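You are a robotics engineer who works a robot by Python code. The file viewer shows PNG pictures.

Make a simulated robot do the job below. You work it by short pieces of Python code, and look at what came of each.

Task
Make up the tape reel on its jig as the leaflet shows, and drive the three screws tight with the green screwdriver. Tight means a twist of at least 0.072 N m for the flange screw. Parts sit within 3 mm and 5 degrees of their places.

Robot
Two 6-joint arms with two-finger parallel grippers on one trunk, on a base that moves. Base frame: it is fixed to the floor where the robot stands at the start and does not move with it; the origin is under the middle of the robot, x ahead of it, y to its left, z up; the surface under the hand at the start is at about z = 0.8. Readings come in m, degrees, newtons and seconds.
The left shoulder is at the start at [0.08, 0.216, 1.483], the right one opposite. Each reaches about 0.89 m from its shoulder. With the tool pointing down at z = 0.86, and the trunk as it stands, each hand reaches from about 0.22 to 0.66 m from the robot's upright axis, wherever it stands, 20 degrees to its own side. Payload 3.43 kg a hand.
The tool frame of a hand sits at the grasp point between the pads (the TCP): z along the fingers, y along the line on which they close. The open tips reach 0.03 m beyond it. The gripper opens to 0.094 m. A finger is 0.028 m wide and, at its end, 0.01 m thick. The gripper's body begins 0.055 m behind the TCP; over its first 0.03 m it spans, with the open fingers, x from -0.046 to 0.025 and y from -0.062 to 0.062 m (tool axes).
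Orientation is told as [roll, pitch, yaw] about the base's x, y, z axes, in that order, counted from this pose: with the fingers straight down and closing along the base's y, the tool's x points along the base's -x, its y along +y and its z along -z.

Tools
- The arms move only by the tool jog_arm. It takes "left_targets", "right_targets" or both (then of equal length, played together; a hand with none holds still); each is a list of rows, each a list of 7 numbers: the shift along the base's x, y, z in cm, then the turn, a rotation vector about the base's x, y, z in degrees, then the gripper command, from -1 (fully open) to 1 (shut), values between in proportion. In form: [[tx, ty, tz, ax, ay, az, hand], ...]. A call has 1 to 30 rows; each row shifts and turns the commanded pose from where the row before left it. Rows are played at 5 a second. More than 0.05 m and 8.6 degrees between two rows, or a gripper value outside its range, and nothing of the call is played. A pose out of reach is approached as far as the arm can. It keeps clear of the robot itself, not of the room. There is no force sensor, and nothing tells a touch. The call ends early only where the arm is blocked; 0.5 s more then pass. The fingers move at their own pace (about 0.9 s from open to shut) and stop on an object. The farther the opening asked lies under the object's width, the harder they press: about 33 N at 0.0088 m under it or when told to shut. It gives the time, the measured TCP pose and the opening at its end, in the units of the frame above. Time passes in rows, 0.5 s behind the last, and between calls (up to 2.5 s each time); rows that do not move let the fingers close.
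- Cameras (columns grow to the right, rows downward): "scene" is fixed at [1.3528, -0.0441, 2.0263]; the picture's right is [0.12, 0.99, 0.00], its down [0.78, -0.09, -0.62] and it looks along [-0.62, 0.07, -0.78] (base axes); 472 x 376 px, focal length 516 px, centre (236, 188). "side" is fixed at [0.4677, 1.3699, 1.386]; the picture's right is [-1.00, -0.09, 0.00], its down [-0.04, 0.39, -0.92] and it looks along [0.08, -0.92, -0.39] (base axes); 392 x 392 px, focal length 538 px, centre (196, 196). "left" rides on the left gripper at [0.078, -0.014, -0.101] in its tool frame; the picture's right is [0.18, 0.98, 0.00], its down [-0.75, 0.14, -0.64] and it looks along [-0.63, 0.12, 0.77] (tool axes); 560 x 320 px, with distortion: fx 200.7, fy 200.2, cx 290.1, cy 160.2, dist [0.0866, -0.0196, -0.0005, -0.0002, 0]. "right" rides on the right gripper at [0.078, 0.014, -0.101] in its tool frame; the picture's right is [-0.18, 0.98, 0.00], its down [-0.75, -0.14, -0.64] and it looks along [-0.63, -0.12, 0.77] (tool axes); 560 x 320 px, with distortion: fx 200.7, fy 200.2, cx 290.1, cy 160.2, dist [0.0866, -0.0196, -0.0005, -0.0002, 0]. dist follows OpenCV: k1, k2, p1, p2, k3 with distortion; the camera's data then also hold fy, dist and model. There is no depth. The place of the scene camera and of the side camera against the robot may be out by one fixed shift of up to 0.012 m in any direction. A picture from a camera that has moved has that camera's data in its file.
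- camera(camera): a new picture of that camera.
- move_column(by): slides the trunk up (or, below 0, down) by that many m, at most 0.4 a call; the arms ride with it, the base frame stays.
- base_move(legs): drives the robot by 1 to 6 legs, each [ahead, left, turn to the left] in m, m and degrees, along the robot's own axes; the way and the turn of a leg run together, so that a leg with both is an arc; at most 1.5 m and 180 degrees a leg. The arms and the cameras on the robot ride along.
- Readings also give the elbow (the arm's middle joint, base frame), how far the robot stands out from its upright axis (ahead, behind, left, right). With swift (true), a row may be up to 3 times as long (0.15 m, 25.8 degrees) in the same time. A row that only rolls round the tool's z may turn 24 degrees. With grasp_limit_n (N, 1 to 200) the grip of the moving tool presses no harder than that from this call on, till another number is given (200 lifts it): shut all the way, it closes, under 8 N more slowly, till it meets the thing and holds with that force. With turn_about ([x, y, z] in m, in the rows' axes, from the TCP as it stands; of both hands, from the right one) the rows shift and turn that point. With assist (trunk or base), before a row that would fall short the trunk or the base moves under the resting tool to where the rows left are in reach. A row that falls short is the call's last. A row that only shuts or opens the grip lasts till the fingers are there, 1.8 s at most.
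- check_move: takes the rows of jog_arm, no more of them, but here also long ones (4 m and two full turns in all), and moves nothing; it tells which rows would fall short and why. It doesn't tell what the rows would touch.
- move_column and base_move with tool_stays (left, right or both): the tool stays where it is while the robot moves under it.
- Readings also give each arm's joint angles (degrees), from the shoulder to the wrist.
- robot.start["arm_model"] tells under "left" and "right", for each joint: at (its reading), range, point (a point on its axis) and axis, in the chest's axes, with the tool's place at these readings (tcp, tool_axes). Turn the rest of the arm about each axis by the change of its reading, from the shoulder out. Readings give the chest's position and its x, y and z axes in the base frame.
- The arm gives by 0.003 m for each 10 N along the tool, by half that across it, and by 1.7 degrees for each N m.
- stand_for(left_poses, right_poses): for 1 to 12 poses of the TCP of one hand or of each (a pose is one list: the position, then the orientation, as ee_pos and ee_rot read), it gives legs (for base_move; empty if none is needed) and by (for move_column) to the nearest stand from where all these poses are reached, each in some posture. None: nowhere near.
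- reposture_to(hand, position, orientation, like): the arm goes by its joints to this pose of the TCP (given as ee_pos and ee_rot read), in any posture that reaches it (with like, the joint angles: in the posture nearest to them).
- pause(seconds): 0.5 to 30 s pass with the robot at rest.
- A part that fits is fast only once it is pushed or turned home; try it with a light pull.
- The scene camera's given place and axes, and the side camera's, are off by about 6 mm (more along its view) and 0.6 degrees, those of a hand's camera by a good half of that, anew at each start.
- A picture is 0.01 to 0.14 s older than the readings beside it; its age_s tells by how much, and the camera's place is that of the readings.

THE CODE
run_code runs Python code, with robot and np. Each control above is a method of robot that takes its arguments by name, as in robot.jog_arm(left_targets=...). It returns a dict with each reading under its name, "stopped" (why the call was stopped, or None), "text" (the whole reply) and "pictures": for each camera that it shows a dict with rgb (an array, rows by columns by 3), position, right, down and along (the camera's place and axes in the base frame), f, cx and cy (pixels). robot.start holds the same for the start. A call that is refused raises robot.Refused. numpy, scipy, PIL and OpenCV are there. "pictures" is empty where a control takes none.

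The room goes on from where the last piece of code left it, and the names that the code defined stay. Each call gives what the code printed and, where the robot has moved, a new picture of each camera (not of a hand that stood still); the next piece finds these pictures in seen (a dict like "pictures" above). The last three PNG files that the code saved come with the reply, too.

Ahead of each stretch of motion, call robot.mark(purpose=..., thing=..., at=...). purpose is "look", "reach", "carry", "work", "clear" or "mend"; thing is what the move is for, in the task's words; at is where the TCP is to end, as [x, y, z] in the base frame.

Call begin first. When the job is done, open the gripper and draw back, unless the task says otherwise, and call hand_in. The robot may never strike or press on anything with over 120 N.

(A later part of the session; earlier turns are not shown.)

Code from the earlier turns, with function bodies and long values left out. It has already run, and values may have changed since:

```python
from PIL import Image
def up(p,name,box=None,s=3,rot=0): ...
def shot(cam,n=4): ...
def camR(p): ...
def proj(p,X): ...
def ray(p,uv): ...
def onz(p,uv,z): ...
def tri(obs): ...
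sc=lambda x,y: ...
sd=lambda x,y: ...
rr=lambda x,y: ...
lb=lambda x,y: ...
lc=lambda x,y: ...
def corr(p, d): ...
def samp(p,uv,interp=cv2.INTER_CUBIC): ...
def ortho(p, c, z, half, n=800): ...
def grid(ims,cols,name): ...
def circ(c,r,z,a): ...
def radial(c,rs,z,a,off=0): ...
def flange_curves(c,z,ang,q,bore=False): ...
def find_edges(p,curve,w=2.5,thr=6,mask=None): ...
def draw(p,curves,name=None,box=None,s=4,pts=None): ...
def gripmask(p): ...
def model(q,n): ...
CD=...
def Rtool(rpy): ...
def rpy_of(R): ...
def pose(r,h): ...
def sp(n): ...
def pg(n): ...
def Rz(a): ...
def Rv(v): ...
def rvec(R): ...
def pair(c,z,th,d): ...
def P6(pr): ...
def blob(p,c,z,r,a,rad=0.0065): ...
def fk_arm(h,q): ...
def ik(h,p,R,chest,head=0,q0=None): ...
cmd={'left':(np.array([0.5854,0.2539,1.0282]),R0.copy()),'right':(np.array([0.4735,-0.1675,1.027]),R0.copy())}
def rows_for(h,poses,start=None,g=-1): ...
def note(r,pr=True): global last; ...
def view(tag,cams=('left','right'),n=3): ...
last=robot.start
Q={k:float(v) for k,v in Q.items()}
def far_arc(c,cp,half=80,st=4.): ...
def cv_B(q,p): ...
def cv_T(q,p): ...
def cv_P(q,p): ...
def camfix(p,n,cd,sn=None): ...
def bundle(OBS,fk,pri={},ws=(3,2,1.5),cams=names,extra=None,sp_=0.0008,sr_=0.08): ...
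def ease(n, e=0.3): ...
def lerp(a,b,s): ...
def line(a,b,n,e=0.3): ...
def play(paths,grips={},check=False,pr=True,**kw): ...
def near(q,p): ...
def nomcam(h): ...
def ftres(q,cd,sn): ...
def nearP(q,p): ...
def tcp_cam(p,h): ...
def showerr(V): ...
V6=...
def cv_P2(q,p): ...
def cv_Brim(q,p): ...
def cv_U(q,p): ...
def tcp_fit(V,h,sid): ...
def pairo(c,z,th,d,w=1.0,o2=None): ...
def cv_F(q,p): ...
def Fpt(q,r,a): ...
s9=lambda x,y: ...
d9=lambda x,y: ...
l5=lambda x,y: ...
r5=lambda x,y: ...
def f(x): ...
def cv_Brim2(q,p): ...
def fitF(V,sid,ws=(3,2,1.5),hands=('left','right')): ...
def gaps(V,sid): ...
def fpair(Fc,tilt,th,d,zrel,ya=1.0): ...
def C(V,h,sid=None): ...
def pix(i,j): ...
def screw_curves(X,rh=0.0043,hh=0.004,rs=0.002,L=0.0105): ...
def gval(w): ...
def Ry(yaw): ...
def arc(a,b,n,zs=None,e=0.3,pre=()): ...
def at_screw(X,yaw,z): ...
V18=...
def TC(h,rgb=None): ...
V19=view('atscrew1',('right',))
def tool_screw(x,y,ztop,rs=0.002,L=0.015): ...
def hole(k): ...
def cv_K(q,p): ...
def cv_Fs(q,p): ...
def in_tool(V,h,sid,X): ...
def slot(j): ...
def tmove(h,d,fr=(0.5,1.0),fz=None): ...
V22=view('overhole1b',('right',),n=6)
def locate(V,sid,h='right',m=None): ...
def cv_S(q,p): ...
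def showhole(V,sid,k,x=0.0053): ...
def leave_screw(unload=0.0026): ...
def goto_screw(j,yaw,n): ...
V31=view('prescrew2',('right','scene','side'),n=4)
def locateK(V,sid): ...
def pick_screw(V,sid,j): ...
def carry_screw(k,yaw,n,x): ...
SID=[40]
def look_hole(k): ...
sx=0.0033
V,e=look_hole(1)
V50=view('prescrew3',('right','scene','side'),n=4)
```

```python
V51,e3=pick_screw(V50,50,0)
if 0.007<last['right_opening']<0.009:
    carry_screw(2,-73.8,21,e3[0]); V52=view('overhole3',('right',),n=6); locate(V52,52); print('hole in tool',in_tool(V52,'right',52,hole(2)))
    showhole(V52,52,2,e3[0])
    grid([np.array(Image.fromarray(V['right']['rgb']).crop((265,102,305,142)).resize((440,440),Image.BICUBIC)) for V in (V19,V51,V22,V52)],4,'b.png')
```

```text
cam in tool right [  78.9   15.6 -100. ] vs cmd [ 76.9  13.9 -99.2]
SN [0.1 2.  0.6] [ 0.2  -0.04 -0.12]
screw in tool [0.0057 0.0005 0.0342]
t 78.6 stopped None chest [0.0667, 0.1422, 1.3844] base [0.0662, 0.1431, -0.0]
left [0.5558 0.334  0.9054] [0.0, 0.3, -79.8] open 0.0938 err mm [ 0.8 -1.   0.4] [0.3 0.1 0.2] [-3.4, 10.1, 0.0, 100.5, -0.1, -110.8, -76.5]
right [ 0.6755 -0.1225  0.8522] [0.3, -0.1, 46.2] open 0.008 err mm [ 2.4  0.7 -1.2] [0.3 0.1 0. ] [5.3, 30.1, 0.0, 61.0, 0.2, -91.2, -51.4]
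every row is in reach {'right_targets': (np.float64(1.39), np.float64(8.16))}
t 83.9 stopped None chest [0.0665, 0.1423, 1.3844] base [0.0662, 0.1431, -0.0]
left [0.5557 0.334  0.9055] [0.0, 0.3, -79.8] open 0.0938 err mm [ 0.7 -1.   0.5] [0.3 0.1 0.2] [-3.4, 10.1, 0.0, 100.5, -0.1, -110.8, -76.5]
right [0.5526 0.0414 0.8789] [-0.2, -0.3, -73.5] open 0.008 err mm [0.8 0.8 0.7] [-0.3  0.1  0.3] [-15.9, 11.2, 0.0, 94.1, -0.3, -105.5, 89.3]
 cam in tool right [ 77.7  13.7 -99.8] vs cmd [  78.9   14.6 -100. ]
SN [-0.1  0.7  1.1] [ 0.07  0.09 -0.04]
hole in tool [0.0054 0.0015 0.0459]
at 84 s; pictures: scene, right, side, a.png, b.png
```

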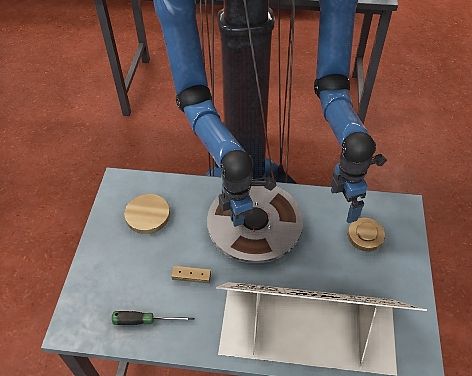

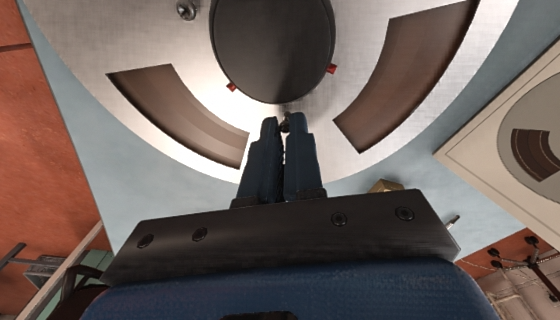

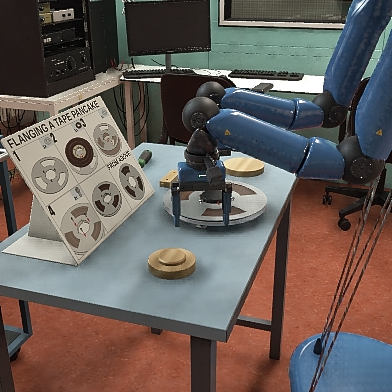

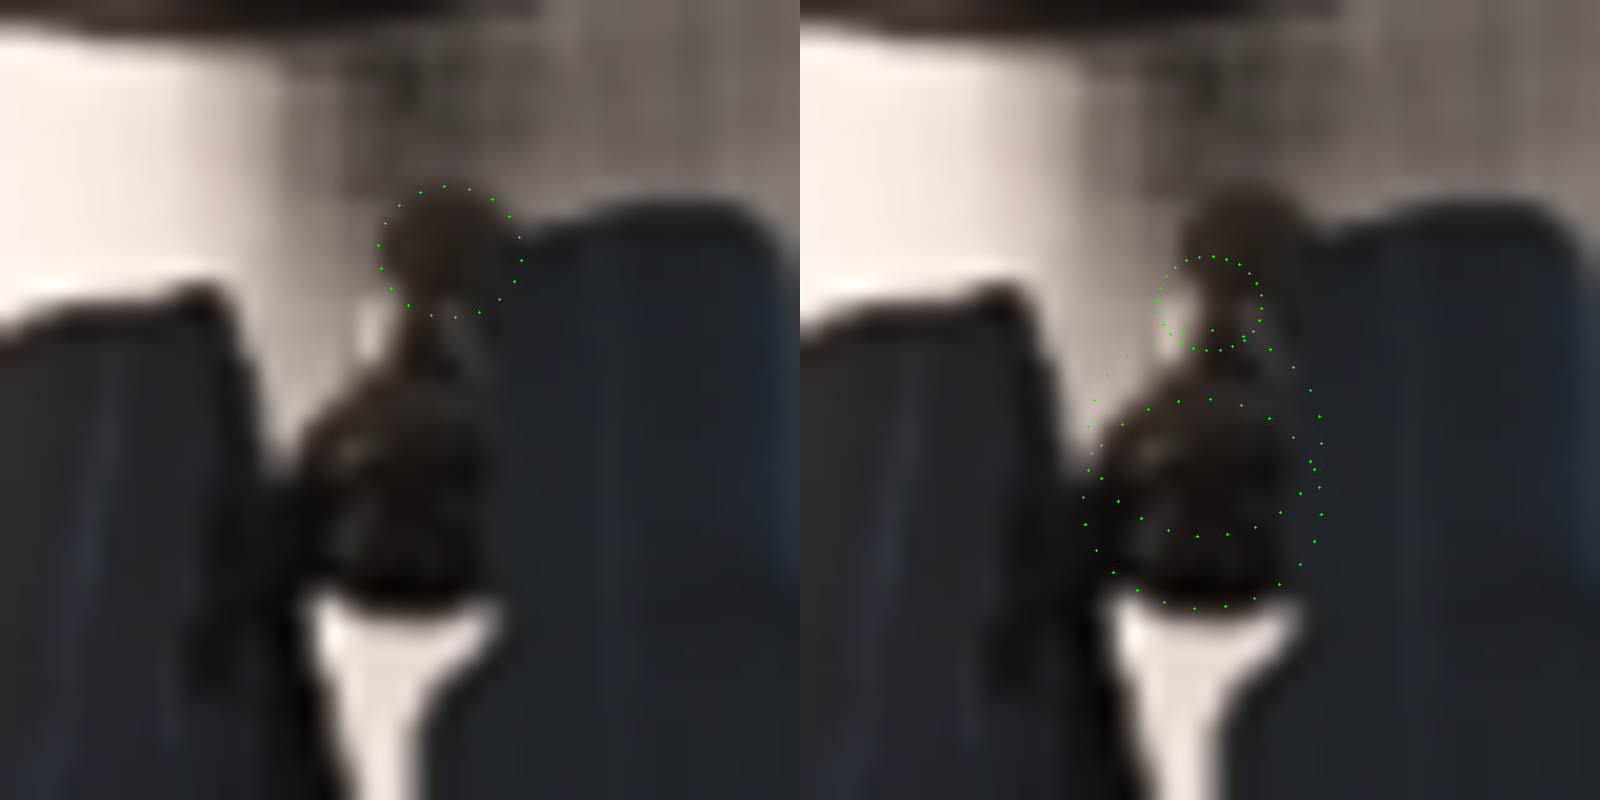

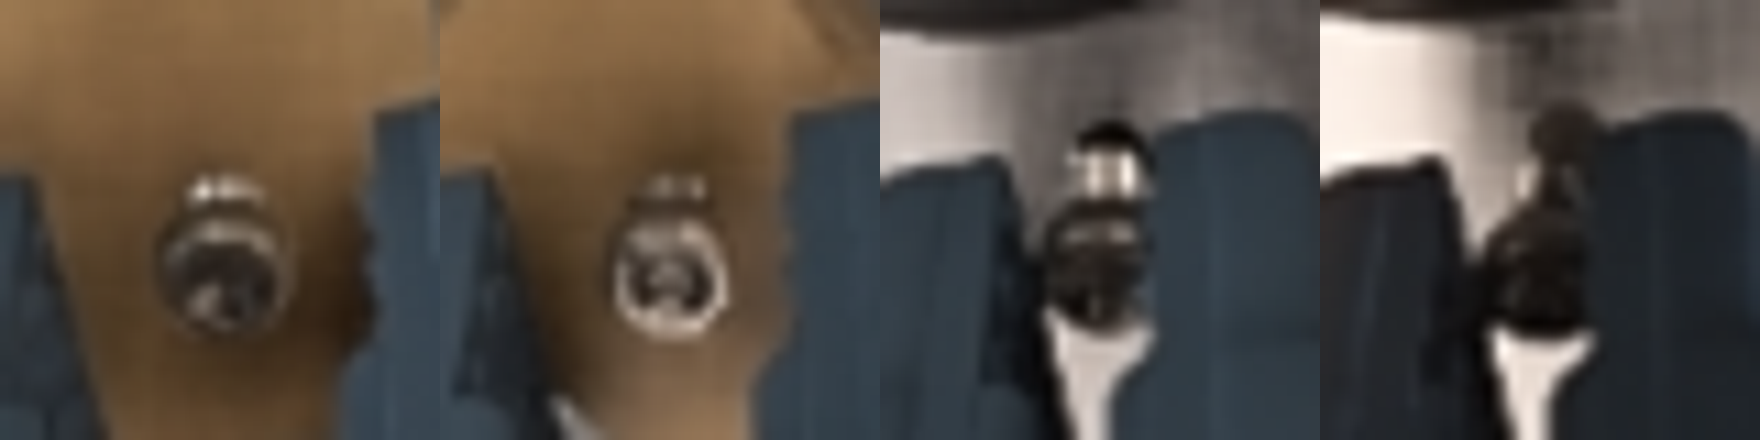

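```python
SID[0]=60; sx=0.0049
e=in_tool(V52,'right',52,hole(2)); d=e-[sx,0,0.0428]; d[:2]*=0.75
play({'right':tmove('right',d,(0.6,1,1),(0.4,0.8,1))},pr=False); V,e=look_hole(2)
d=e-[sx,0,0.0394]; d[:2]*=0.8
if np.hypot(*d[:2])<0.0015:
    play({'right':tmove('right',d,(1,1,1),(0.1,0.6,1))},pr=False); V,e=look_hole(2)
    d=e-[sx,0,0.0333]
    if np.hypot(*d[:2])<0.0006 and e[2]<0.040:
        robot.mark(purpose='work',thing='flange screw',at=[float(v) for v in cmd['right'][0]-[0,0,0.005]]); d[:2]*=0.6
        play({'right':tmove('right',d,(1,1,1,1),(0.2,0.45,0.75,1))}); V,e=look_hole(2)
showhole(V,SID[0],2,sx)
```

```text
cam in tool right [  76.9   14.  -100.2] vs cmd [ 78.3  15.4 -99.7]
SN [-0.5  1.3  0.8] [ 0.06  0.05 -0.04]
hole in tool [ 0.0048 -0.0002  0.0422]
 cam in tool right [  78.6   13.  -101.6] vs cmd [  80.1   15.9 -101.1]
SN [ 0.4  0.5 -0.7] [ 0.06 -0.02 -0.05]
hole in tool [ 0.004  -0.0011  0.0392]
at 86 s; pictures: scene, right, side, a.png
```

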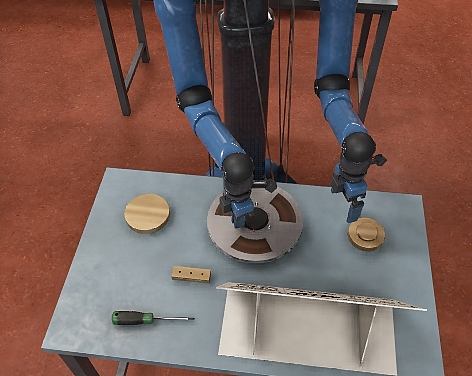

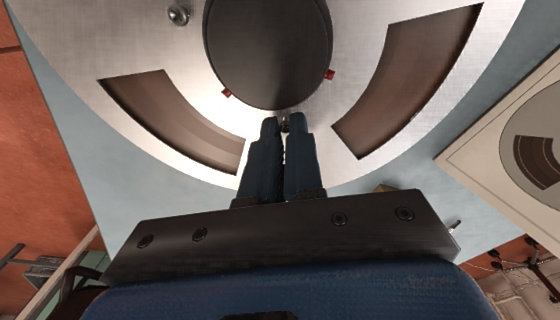

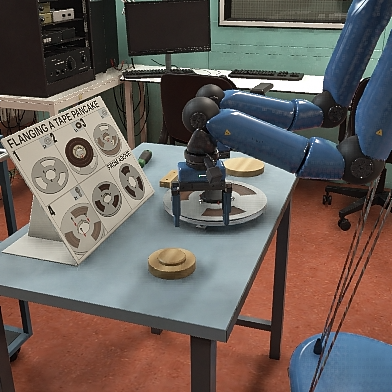

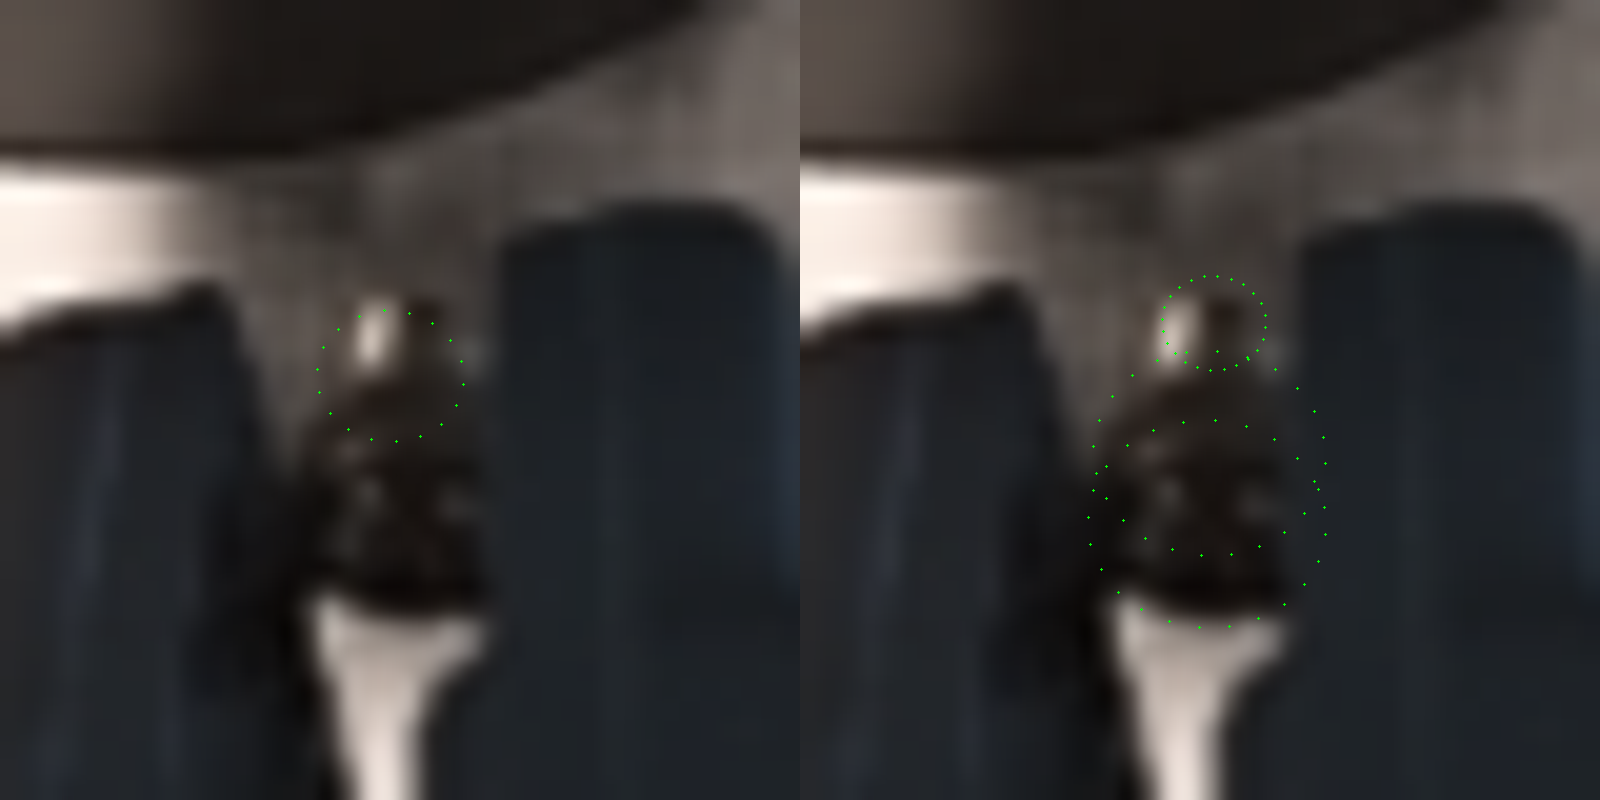

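```python
robot.mark(purpose='work',thing='flange screw',at=[float(v) for v in cmd['right'][0]-[0,0,0.005]])
play({'right':tmove('right',(-0.0006,-0.0009,0),(1,))},pr=False); V,e=look_hole(2)
d=e-[0.0047,-0.0001,0.0333]
if np.hypot(*d[:2])<0.0006:
    d[:2]*=0.6
    play({'right':tmove('right',d,(1,1,1,1),(0.2,0.45,0.75,1))}); V,e=look_hole(2)
showhole(V,SID[0],2,sx)
```

```text
cam in tool right [  77.2   15.2 -100.5] vs cmd [  78.9   17.  -100.2]
SN [-1.4  0.5 -0. ] [ 0.08  0.07 -0.11]
hole in tool [0.0055 0.0002 0.0391]
at 86 s; pictures: scene, side, a.png
```

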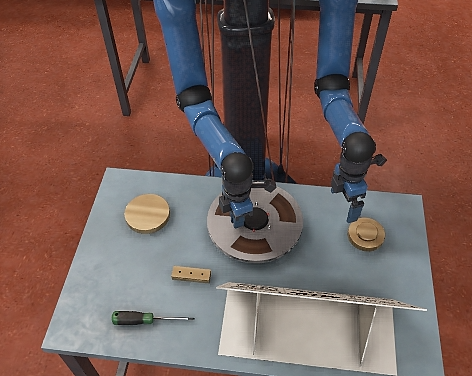

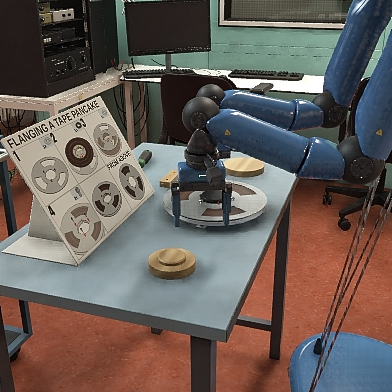

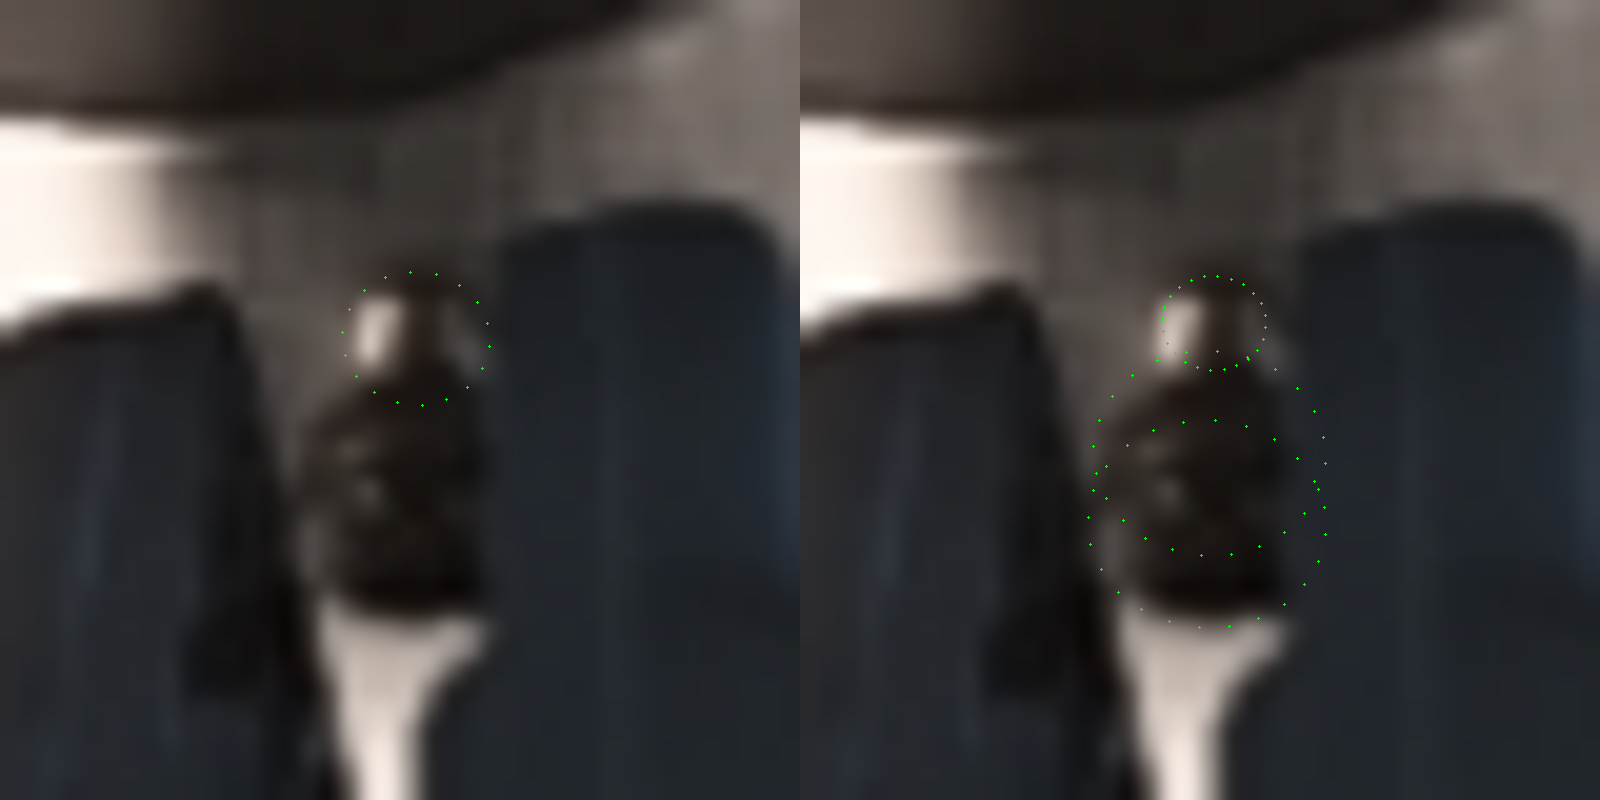

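```python
play({'right':tmove('right',(0.0004,0.0001,0.0024),(1,1,1),(0.2,0.6,1))},pr=False); V,e=look_hole(2)
if e[2]<0.0379:
    play({'right':tmove('right',(0,0,0.0036),(1,1),(0.5,1))}); V,e=look_hole(2)
showhole(V,SID[0],2,sx)
```

```text
cam in tool right [  78.    13.8 -100.8] vs cmd [  79.1   16.6 -100.3]
SN [0.4 0.2 1.2] [ 0.05  0.04 -0.07]
hole in tool [ 0.0056 -0.001   0.038 ]
at 87 s; pictures: scene, side, a.png
```

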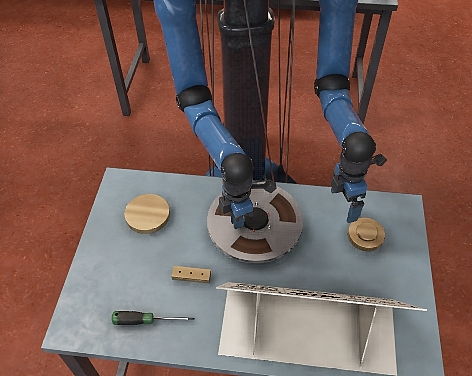

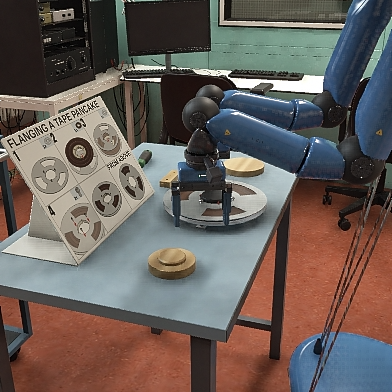

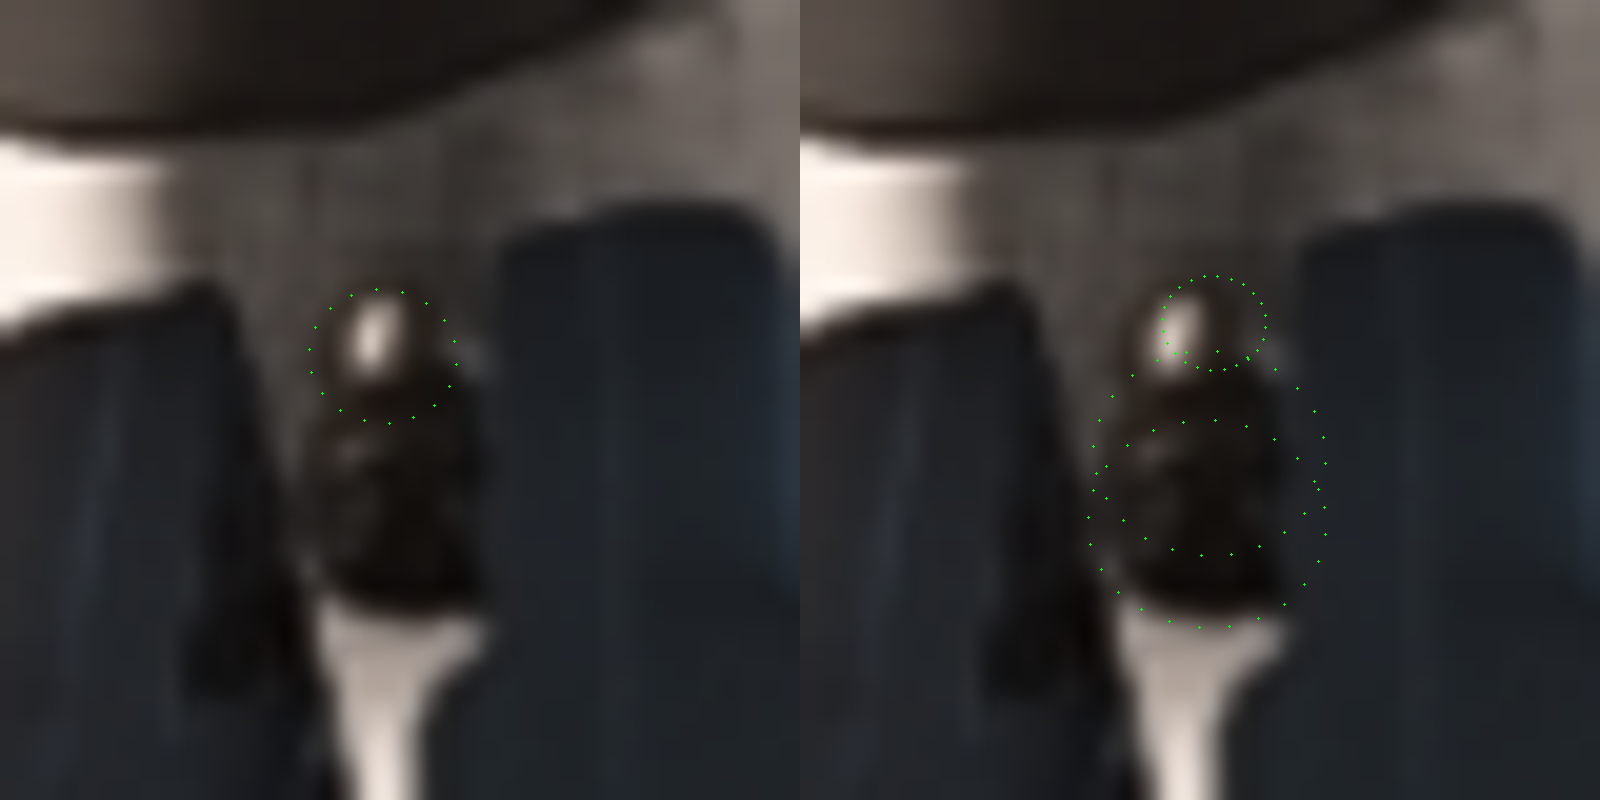

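```python
play({'right':tmove('right',(0.0007,-0.0008,-0.0008),(1,1),(1,0.6))},pr=False); V,e=look_hole(2)
if e[2]<0.0377 or np.hypot(e[0]-0.0047,e[1]+0.0001)<0.0005:
    play({'right':tmove('right',(0,0,min(0.0045,e[2]-0.0335)),(1,1,1),(0.3,0.65,1))}); V,e=look_hole(2)
showhole(V,SID[0],2,sx)
```

```text
cam in tool right [  77.5   13.7 -101.1] vs cmd [  77.8   15.8 -100. ]
SN [0.  0.8 0.1] [ 0.05  0.01 -0.08]
hole in tool [0.0054 0.0007 0.0371]
t 88.9 stopped None chest [0.0669, 0.1423, 1.3843] base [0.0662, 0.1432, -0.0]
left [0.556  0.3341 0.9053] [0.0, 0.3, -79.8] open 0.0938 err mm [ 1.  -0.9  0.3] [0.3 0.1 0.2] [-3.4, 10.1, 0.0, 100.5, -0.1, -110.8, -76.5]
right [0.5536 0.0411 0.8659] [-0.2, -0.3, -73.5] open 0.008 err mm [ 2.7 -0.  -0.9] [-0.3  0.1  0.3] [-15.9, 11.1, 0.0, 92.1, -0.3, -103.3, 89.3]
 cam in tool right [  78.4   12.8 -100.3] vs cmd [ 78.2  15.3 -98.9]
SN [0.9 1.  1.3] [0.06 0.01 0.03]
hole in tool [0.0052 0.0002 0.0336]
at 89 s; pictures: scene, right, side, a.png
```

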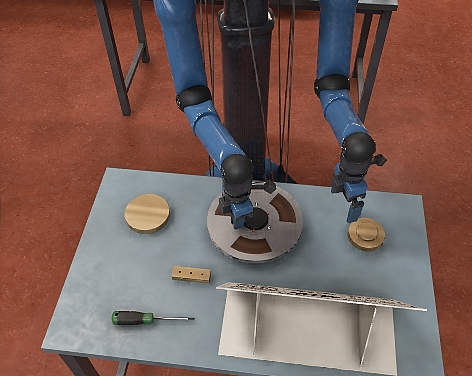

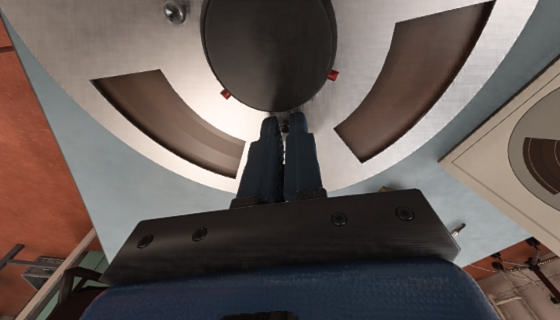

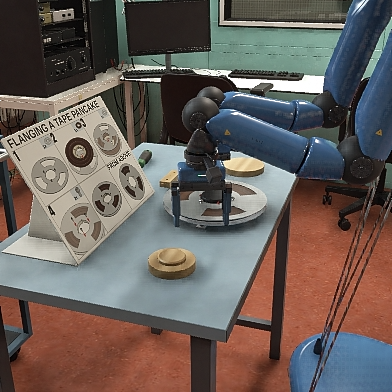

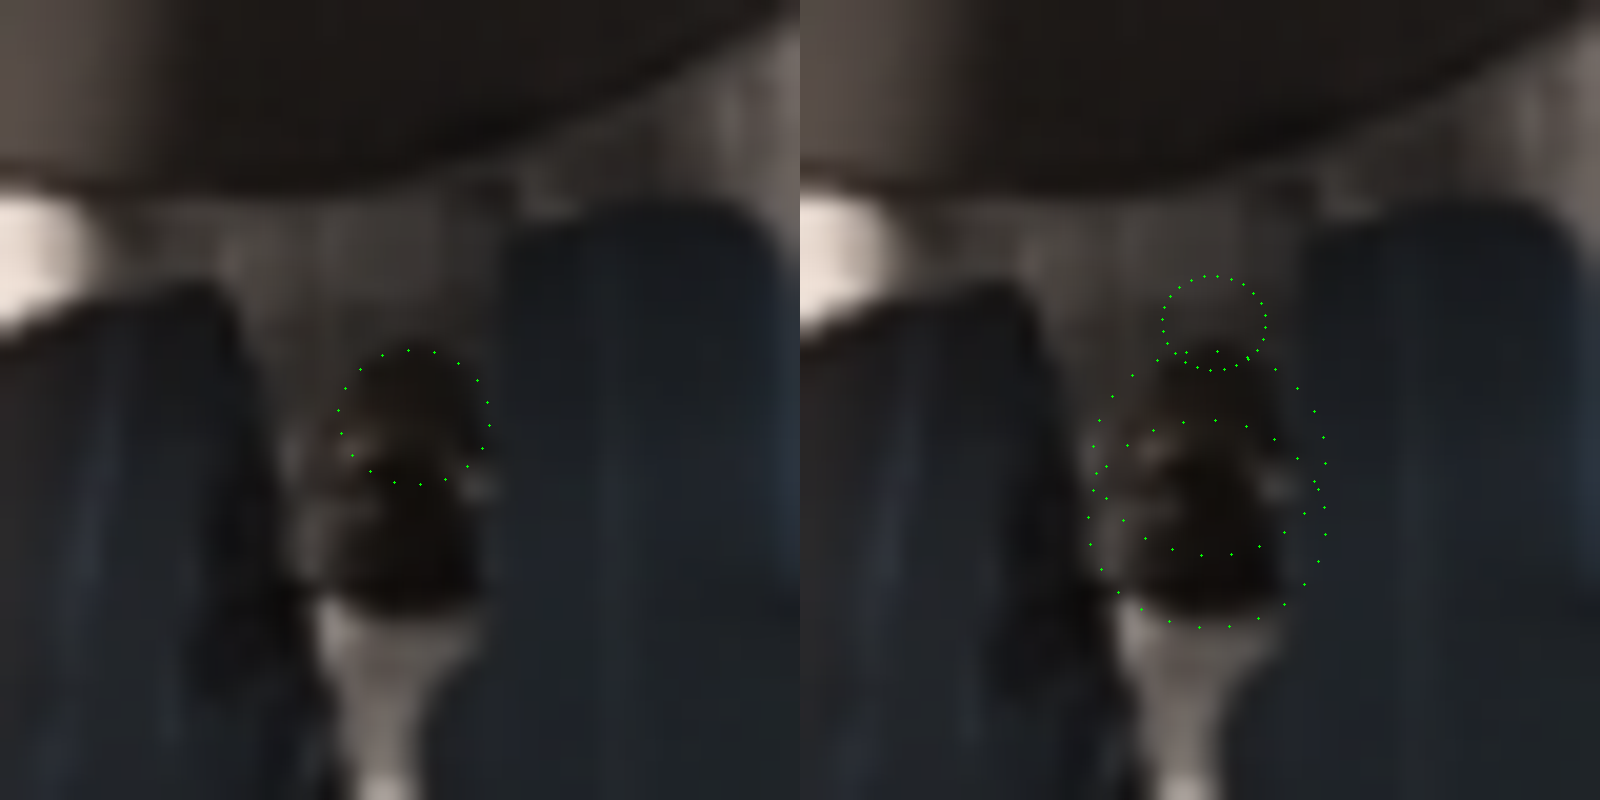

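```python
up(V50['right'],'a.png',(0,60,250,210),7)
up(V51['right'],'b.png',(0,60,250,210),7)
grid([np.array(Image.fromarray(V['rgb']).crop(b).resize((880,660),Image.BICUBIC)) for V,b in((V50['scene'],(100,280,200,355)),(V6['left'],(430,225,540,307)),(V31['right'],(60,0,180,90)),(V18['right'],(30,0,210,135)))],2,'c.png')
```

```text
at 89 s; pictures: a.png, b.png, c.png
```

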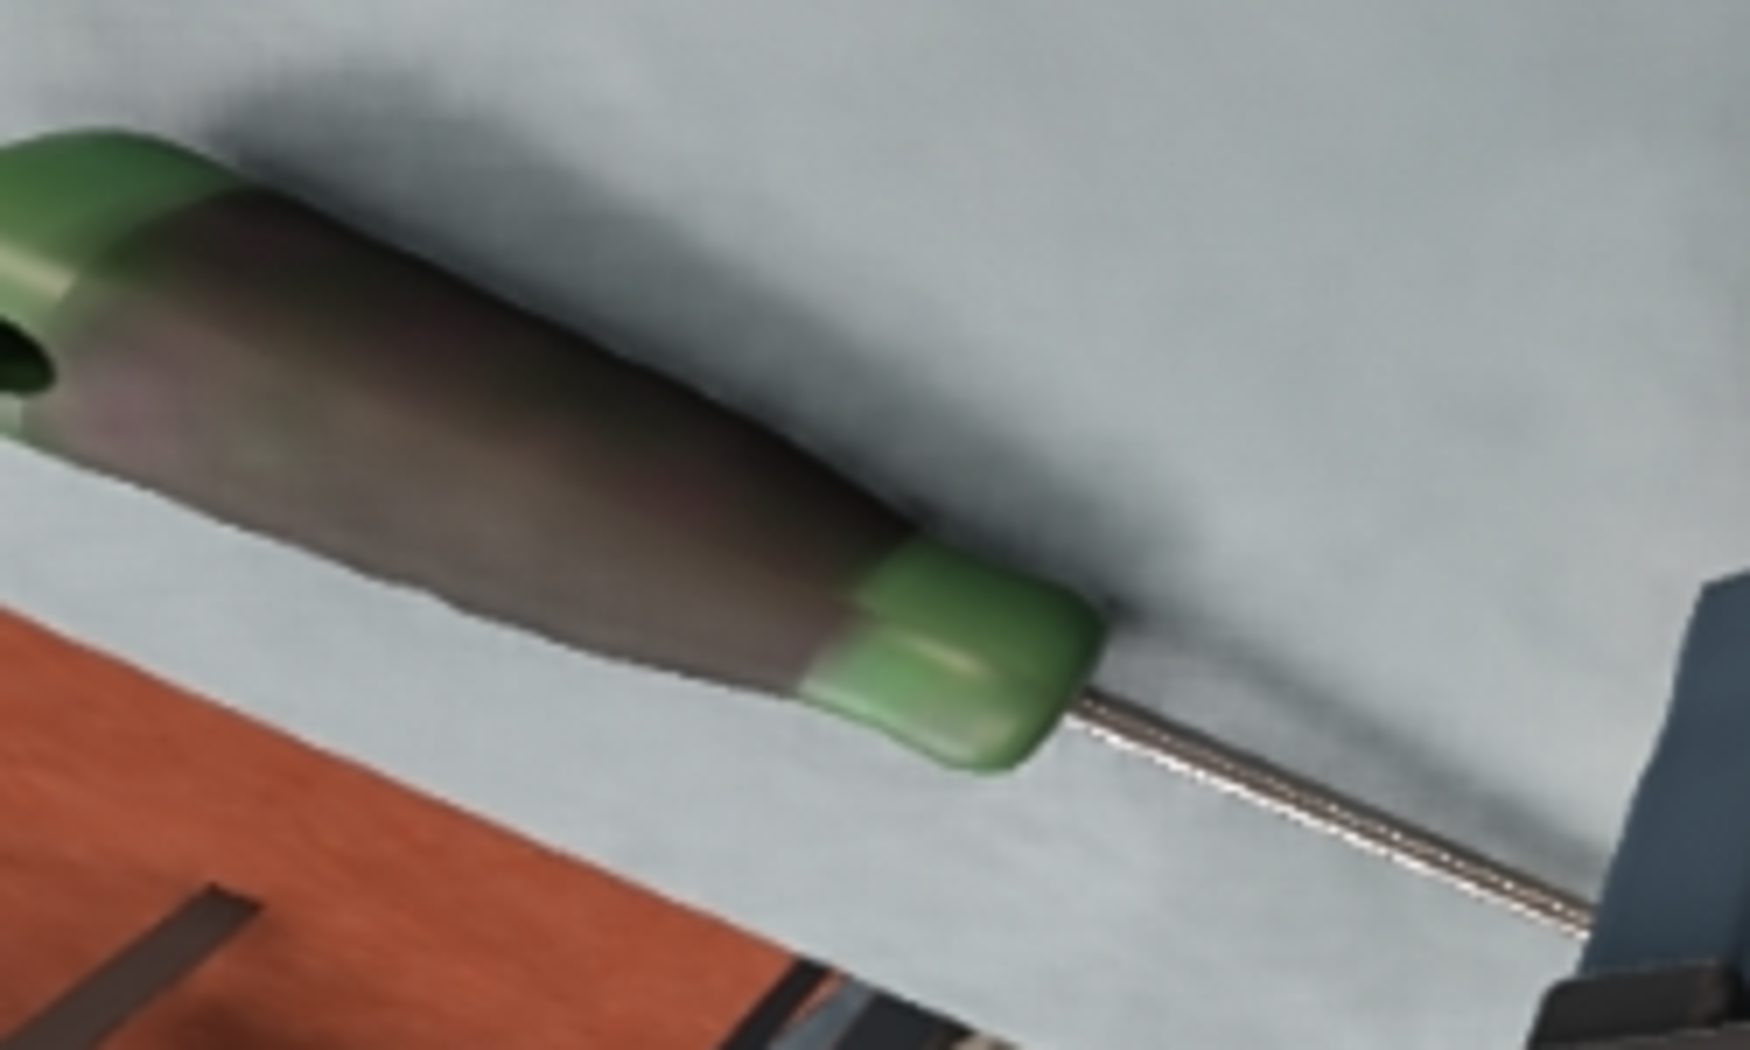

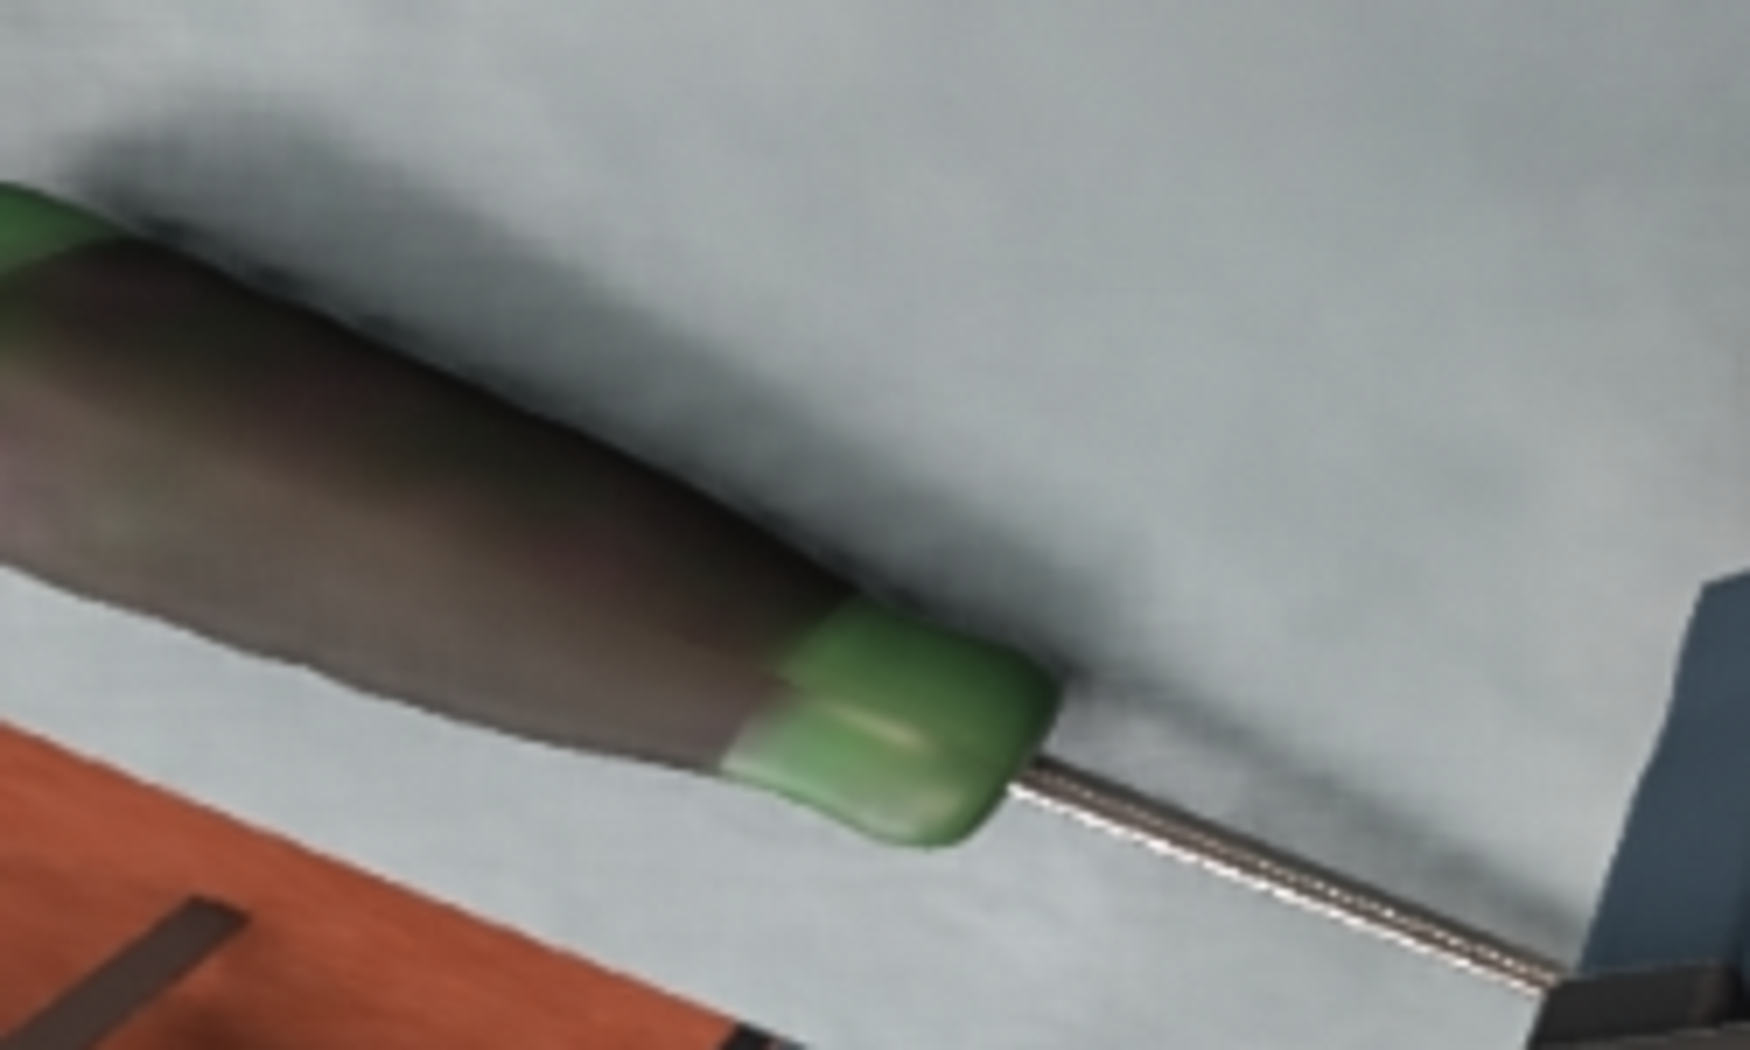

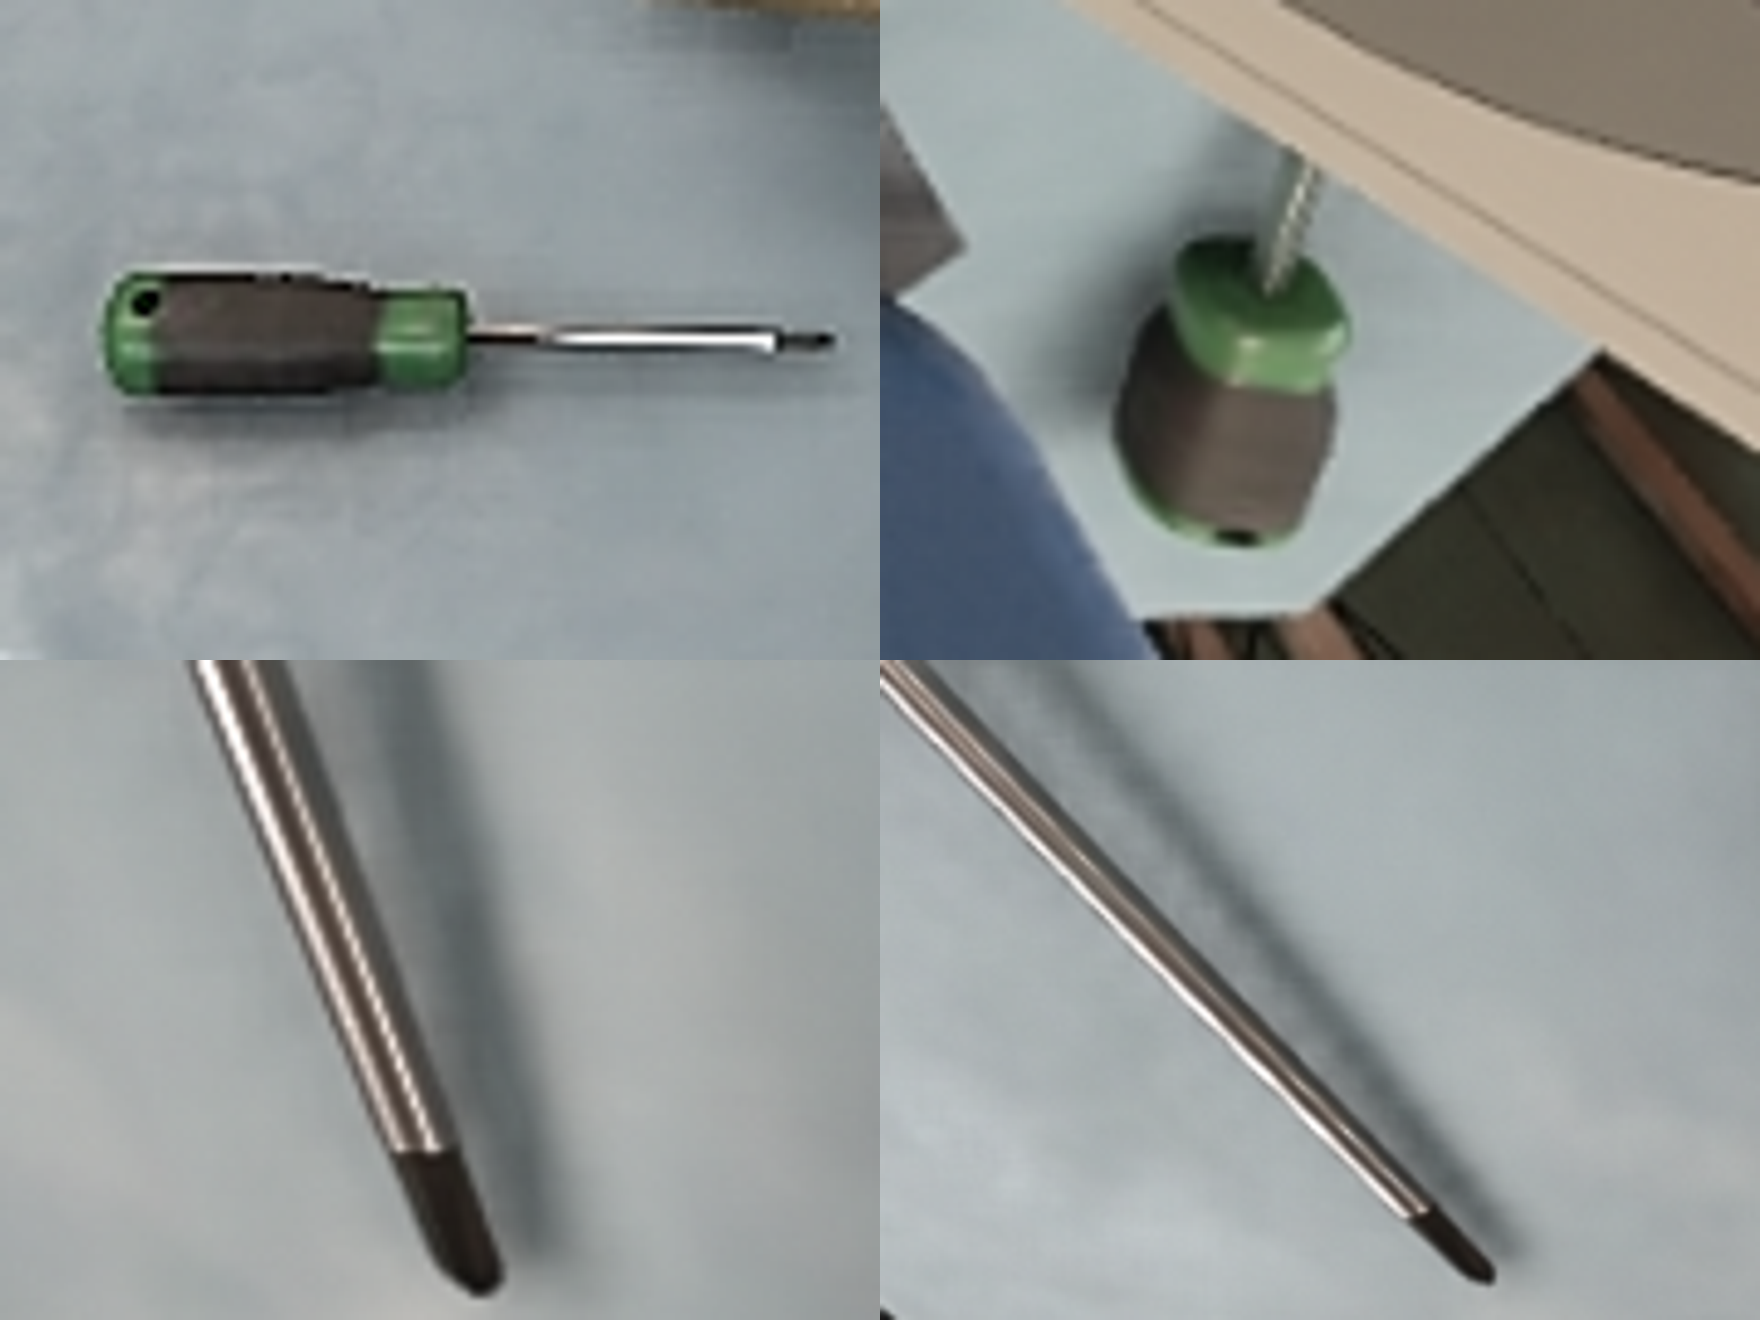

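```python
c31=C(V31,'right',31); c18=C(V18,'right',18); c50=C(V50,'right',50); c51=C(V51,'right',51); cS=corr(V50['scene'],CD['scene']); c6=C(V6,'left',6); c6r=C(V6,'right',6)
f31=lambda x,y:np.array([60+x/7.333,(y-660)/7.333]); f18=lambda x,y:np.array([30+(x-880)/4.889,(y-660)/4.889]); fS=lambda x,y:np.array([100+x/8.8,280+y/8.8]); f6=lambda x,y:np.array([430+(x-880)/8,225+y/8.05]); f50=lambda x,y:np.array([x/7,60+y/7])
tip,r=tri([(c31,f31(487,1290)),(c18,f18(1492,1280)),(cS,fS(834,341)),(c6r,np.array([775/11,125+1103/11]))]); print('tip',tip,r)
bd,r=tri([(c31,f31(425,1150)),(c18,f18(1420,1212)),(cS,fS(777,340))]); print('dark boundary',bd,r)
hf,r=tri([(c50,f50(1072,698)),(c51,f50(1022,768)),(cS,fS(467,337)),(c6,f6(1272,286))]); print('handle front',hf,r)
ax=(tip-hf)/np.linalg.norm(tip-hf); print(ax,np.degrees(np.arctan2(ax[1],ax[0])),np.linalg.norm(tip-hf))
def along(c,uv,P,a):
    d=ray(c,uv); M=np.stack([a,-d],1); t=np.linalg.lstsq(M,c['position']-P,rcond=None)[0]; 
    return t[0],np.linalg.norm(P+a*t[0]-c['position']-d*t[1])
print('butt',along(cS,fS(103,333),tip,ax))
for c,f,pts in[(c50,f50,[(1105,615),(1010,772),(1040,585),(925,535),(800,695),(760,425),(600,655),(600,345),(400,587),(400,255),(200,508),(245,180),(0,432),(110,128)]),(cS,fS,[(140,272),(140,395),(250,273),(250,396),(320,277),(320,392),(380,291),(380,385),(445,289),(445,387)])]:
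    print([np.round(along(c,f(*p),tip,ax),4).tolist() for p in pts])
```

```text
tip [ 0.7991 -0.0944  0.8045] [array([-1.07,  0.35]), array([-0.82, -0.81]), array([ 0.17, -0.21]), array([ 0.6 , -0.34])]
dark boundary [ 0.7977 -0.1094  0.806 ] [array([-1.22, -0.76]), array([-0.66, -1.1 ]), array([ 0.54, -0.21])]
handle front [ 0.7887 -0.1968  0.8105] [array([-0.58,  0.39]), array([-0.92,  0.28]), array([0.26, 0.03]), array([-0.82, -0.39])]
[ 0.1011  0.9932 -0.0581] 84.1852164476518 0.10306999955570452
butt (np.float64(-0.20541832463165355), np.float64(0.0006625049956550535))
[[-0.1051, 0.0126], [-0.104, 0.0114], [-0.1131, 0.0126], [-0.1263, 0.0124], [-0.1269, 0.0118], [-0.1455, 0.0164], [-0.144, 0.0157], [-0.161, 0.017], [-0.1608, 0.0163], [-0.178, 0.0167], [-0.1766, 0.016], [-0.1903, 0.017], [-0.191, 0.016], [-0.1998, 0.0159]]
[[-0.1961, 0.0174], [-0.1941, 0.0161], [-0.1653, 0.0173], [-0.1635, 0.0163], [-0.1457, 0.0163], [-0.1441, 0.0151], [-0.1287, 0.0126], [-0.1274, 0.0131], [-0.1105, 0.0132], [-0.1093, 0.0136]]
at 89 s; pictures: none, as the robot has not moved
```

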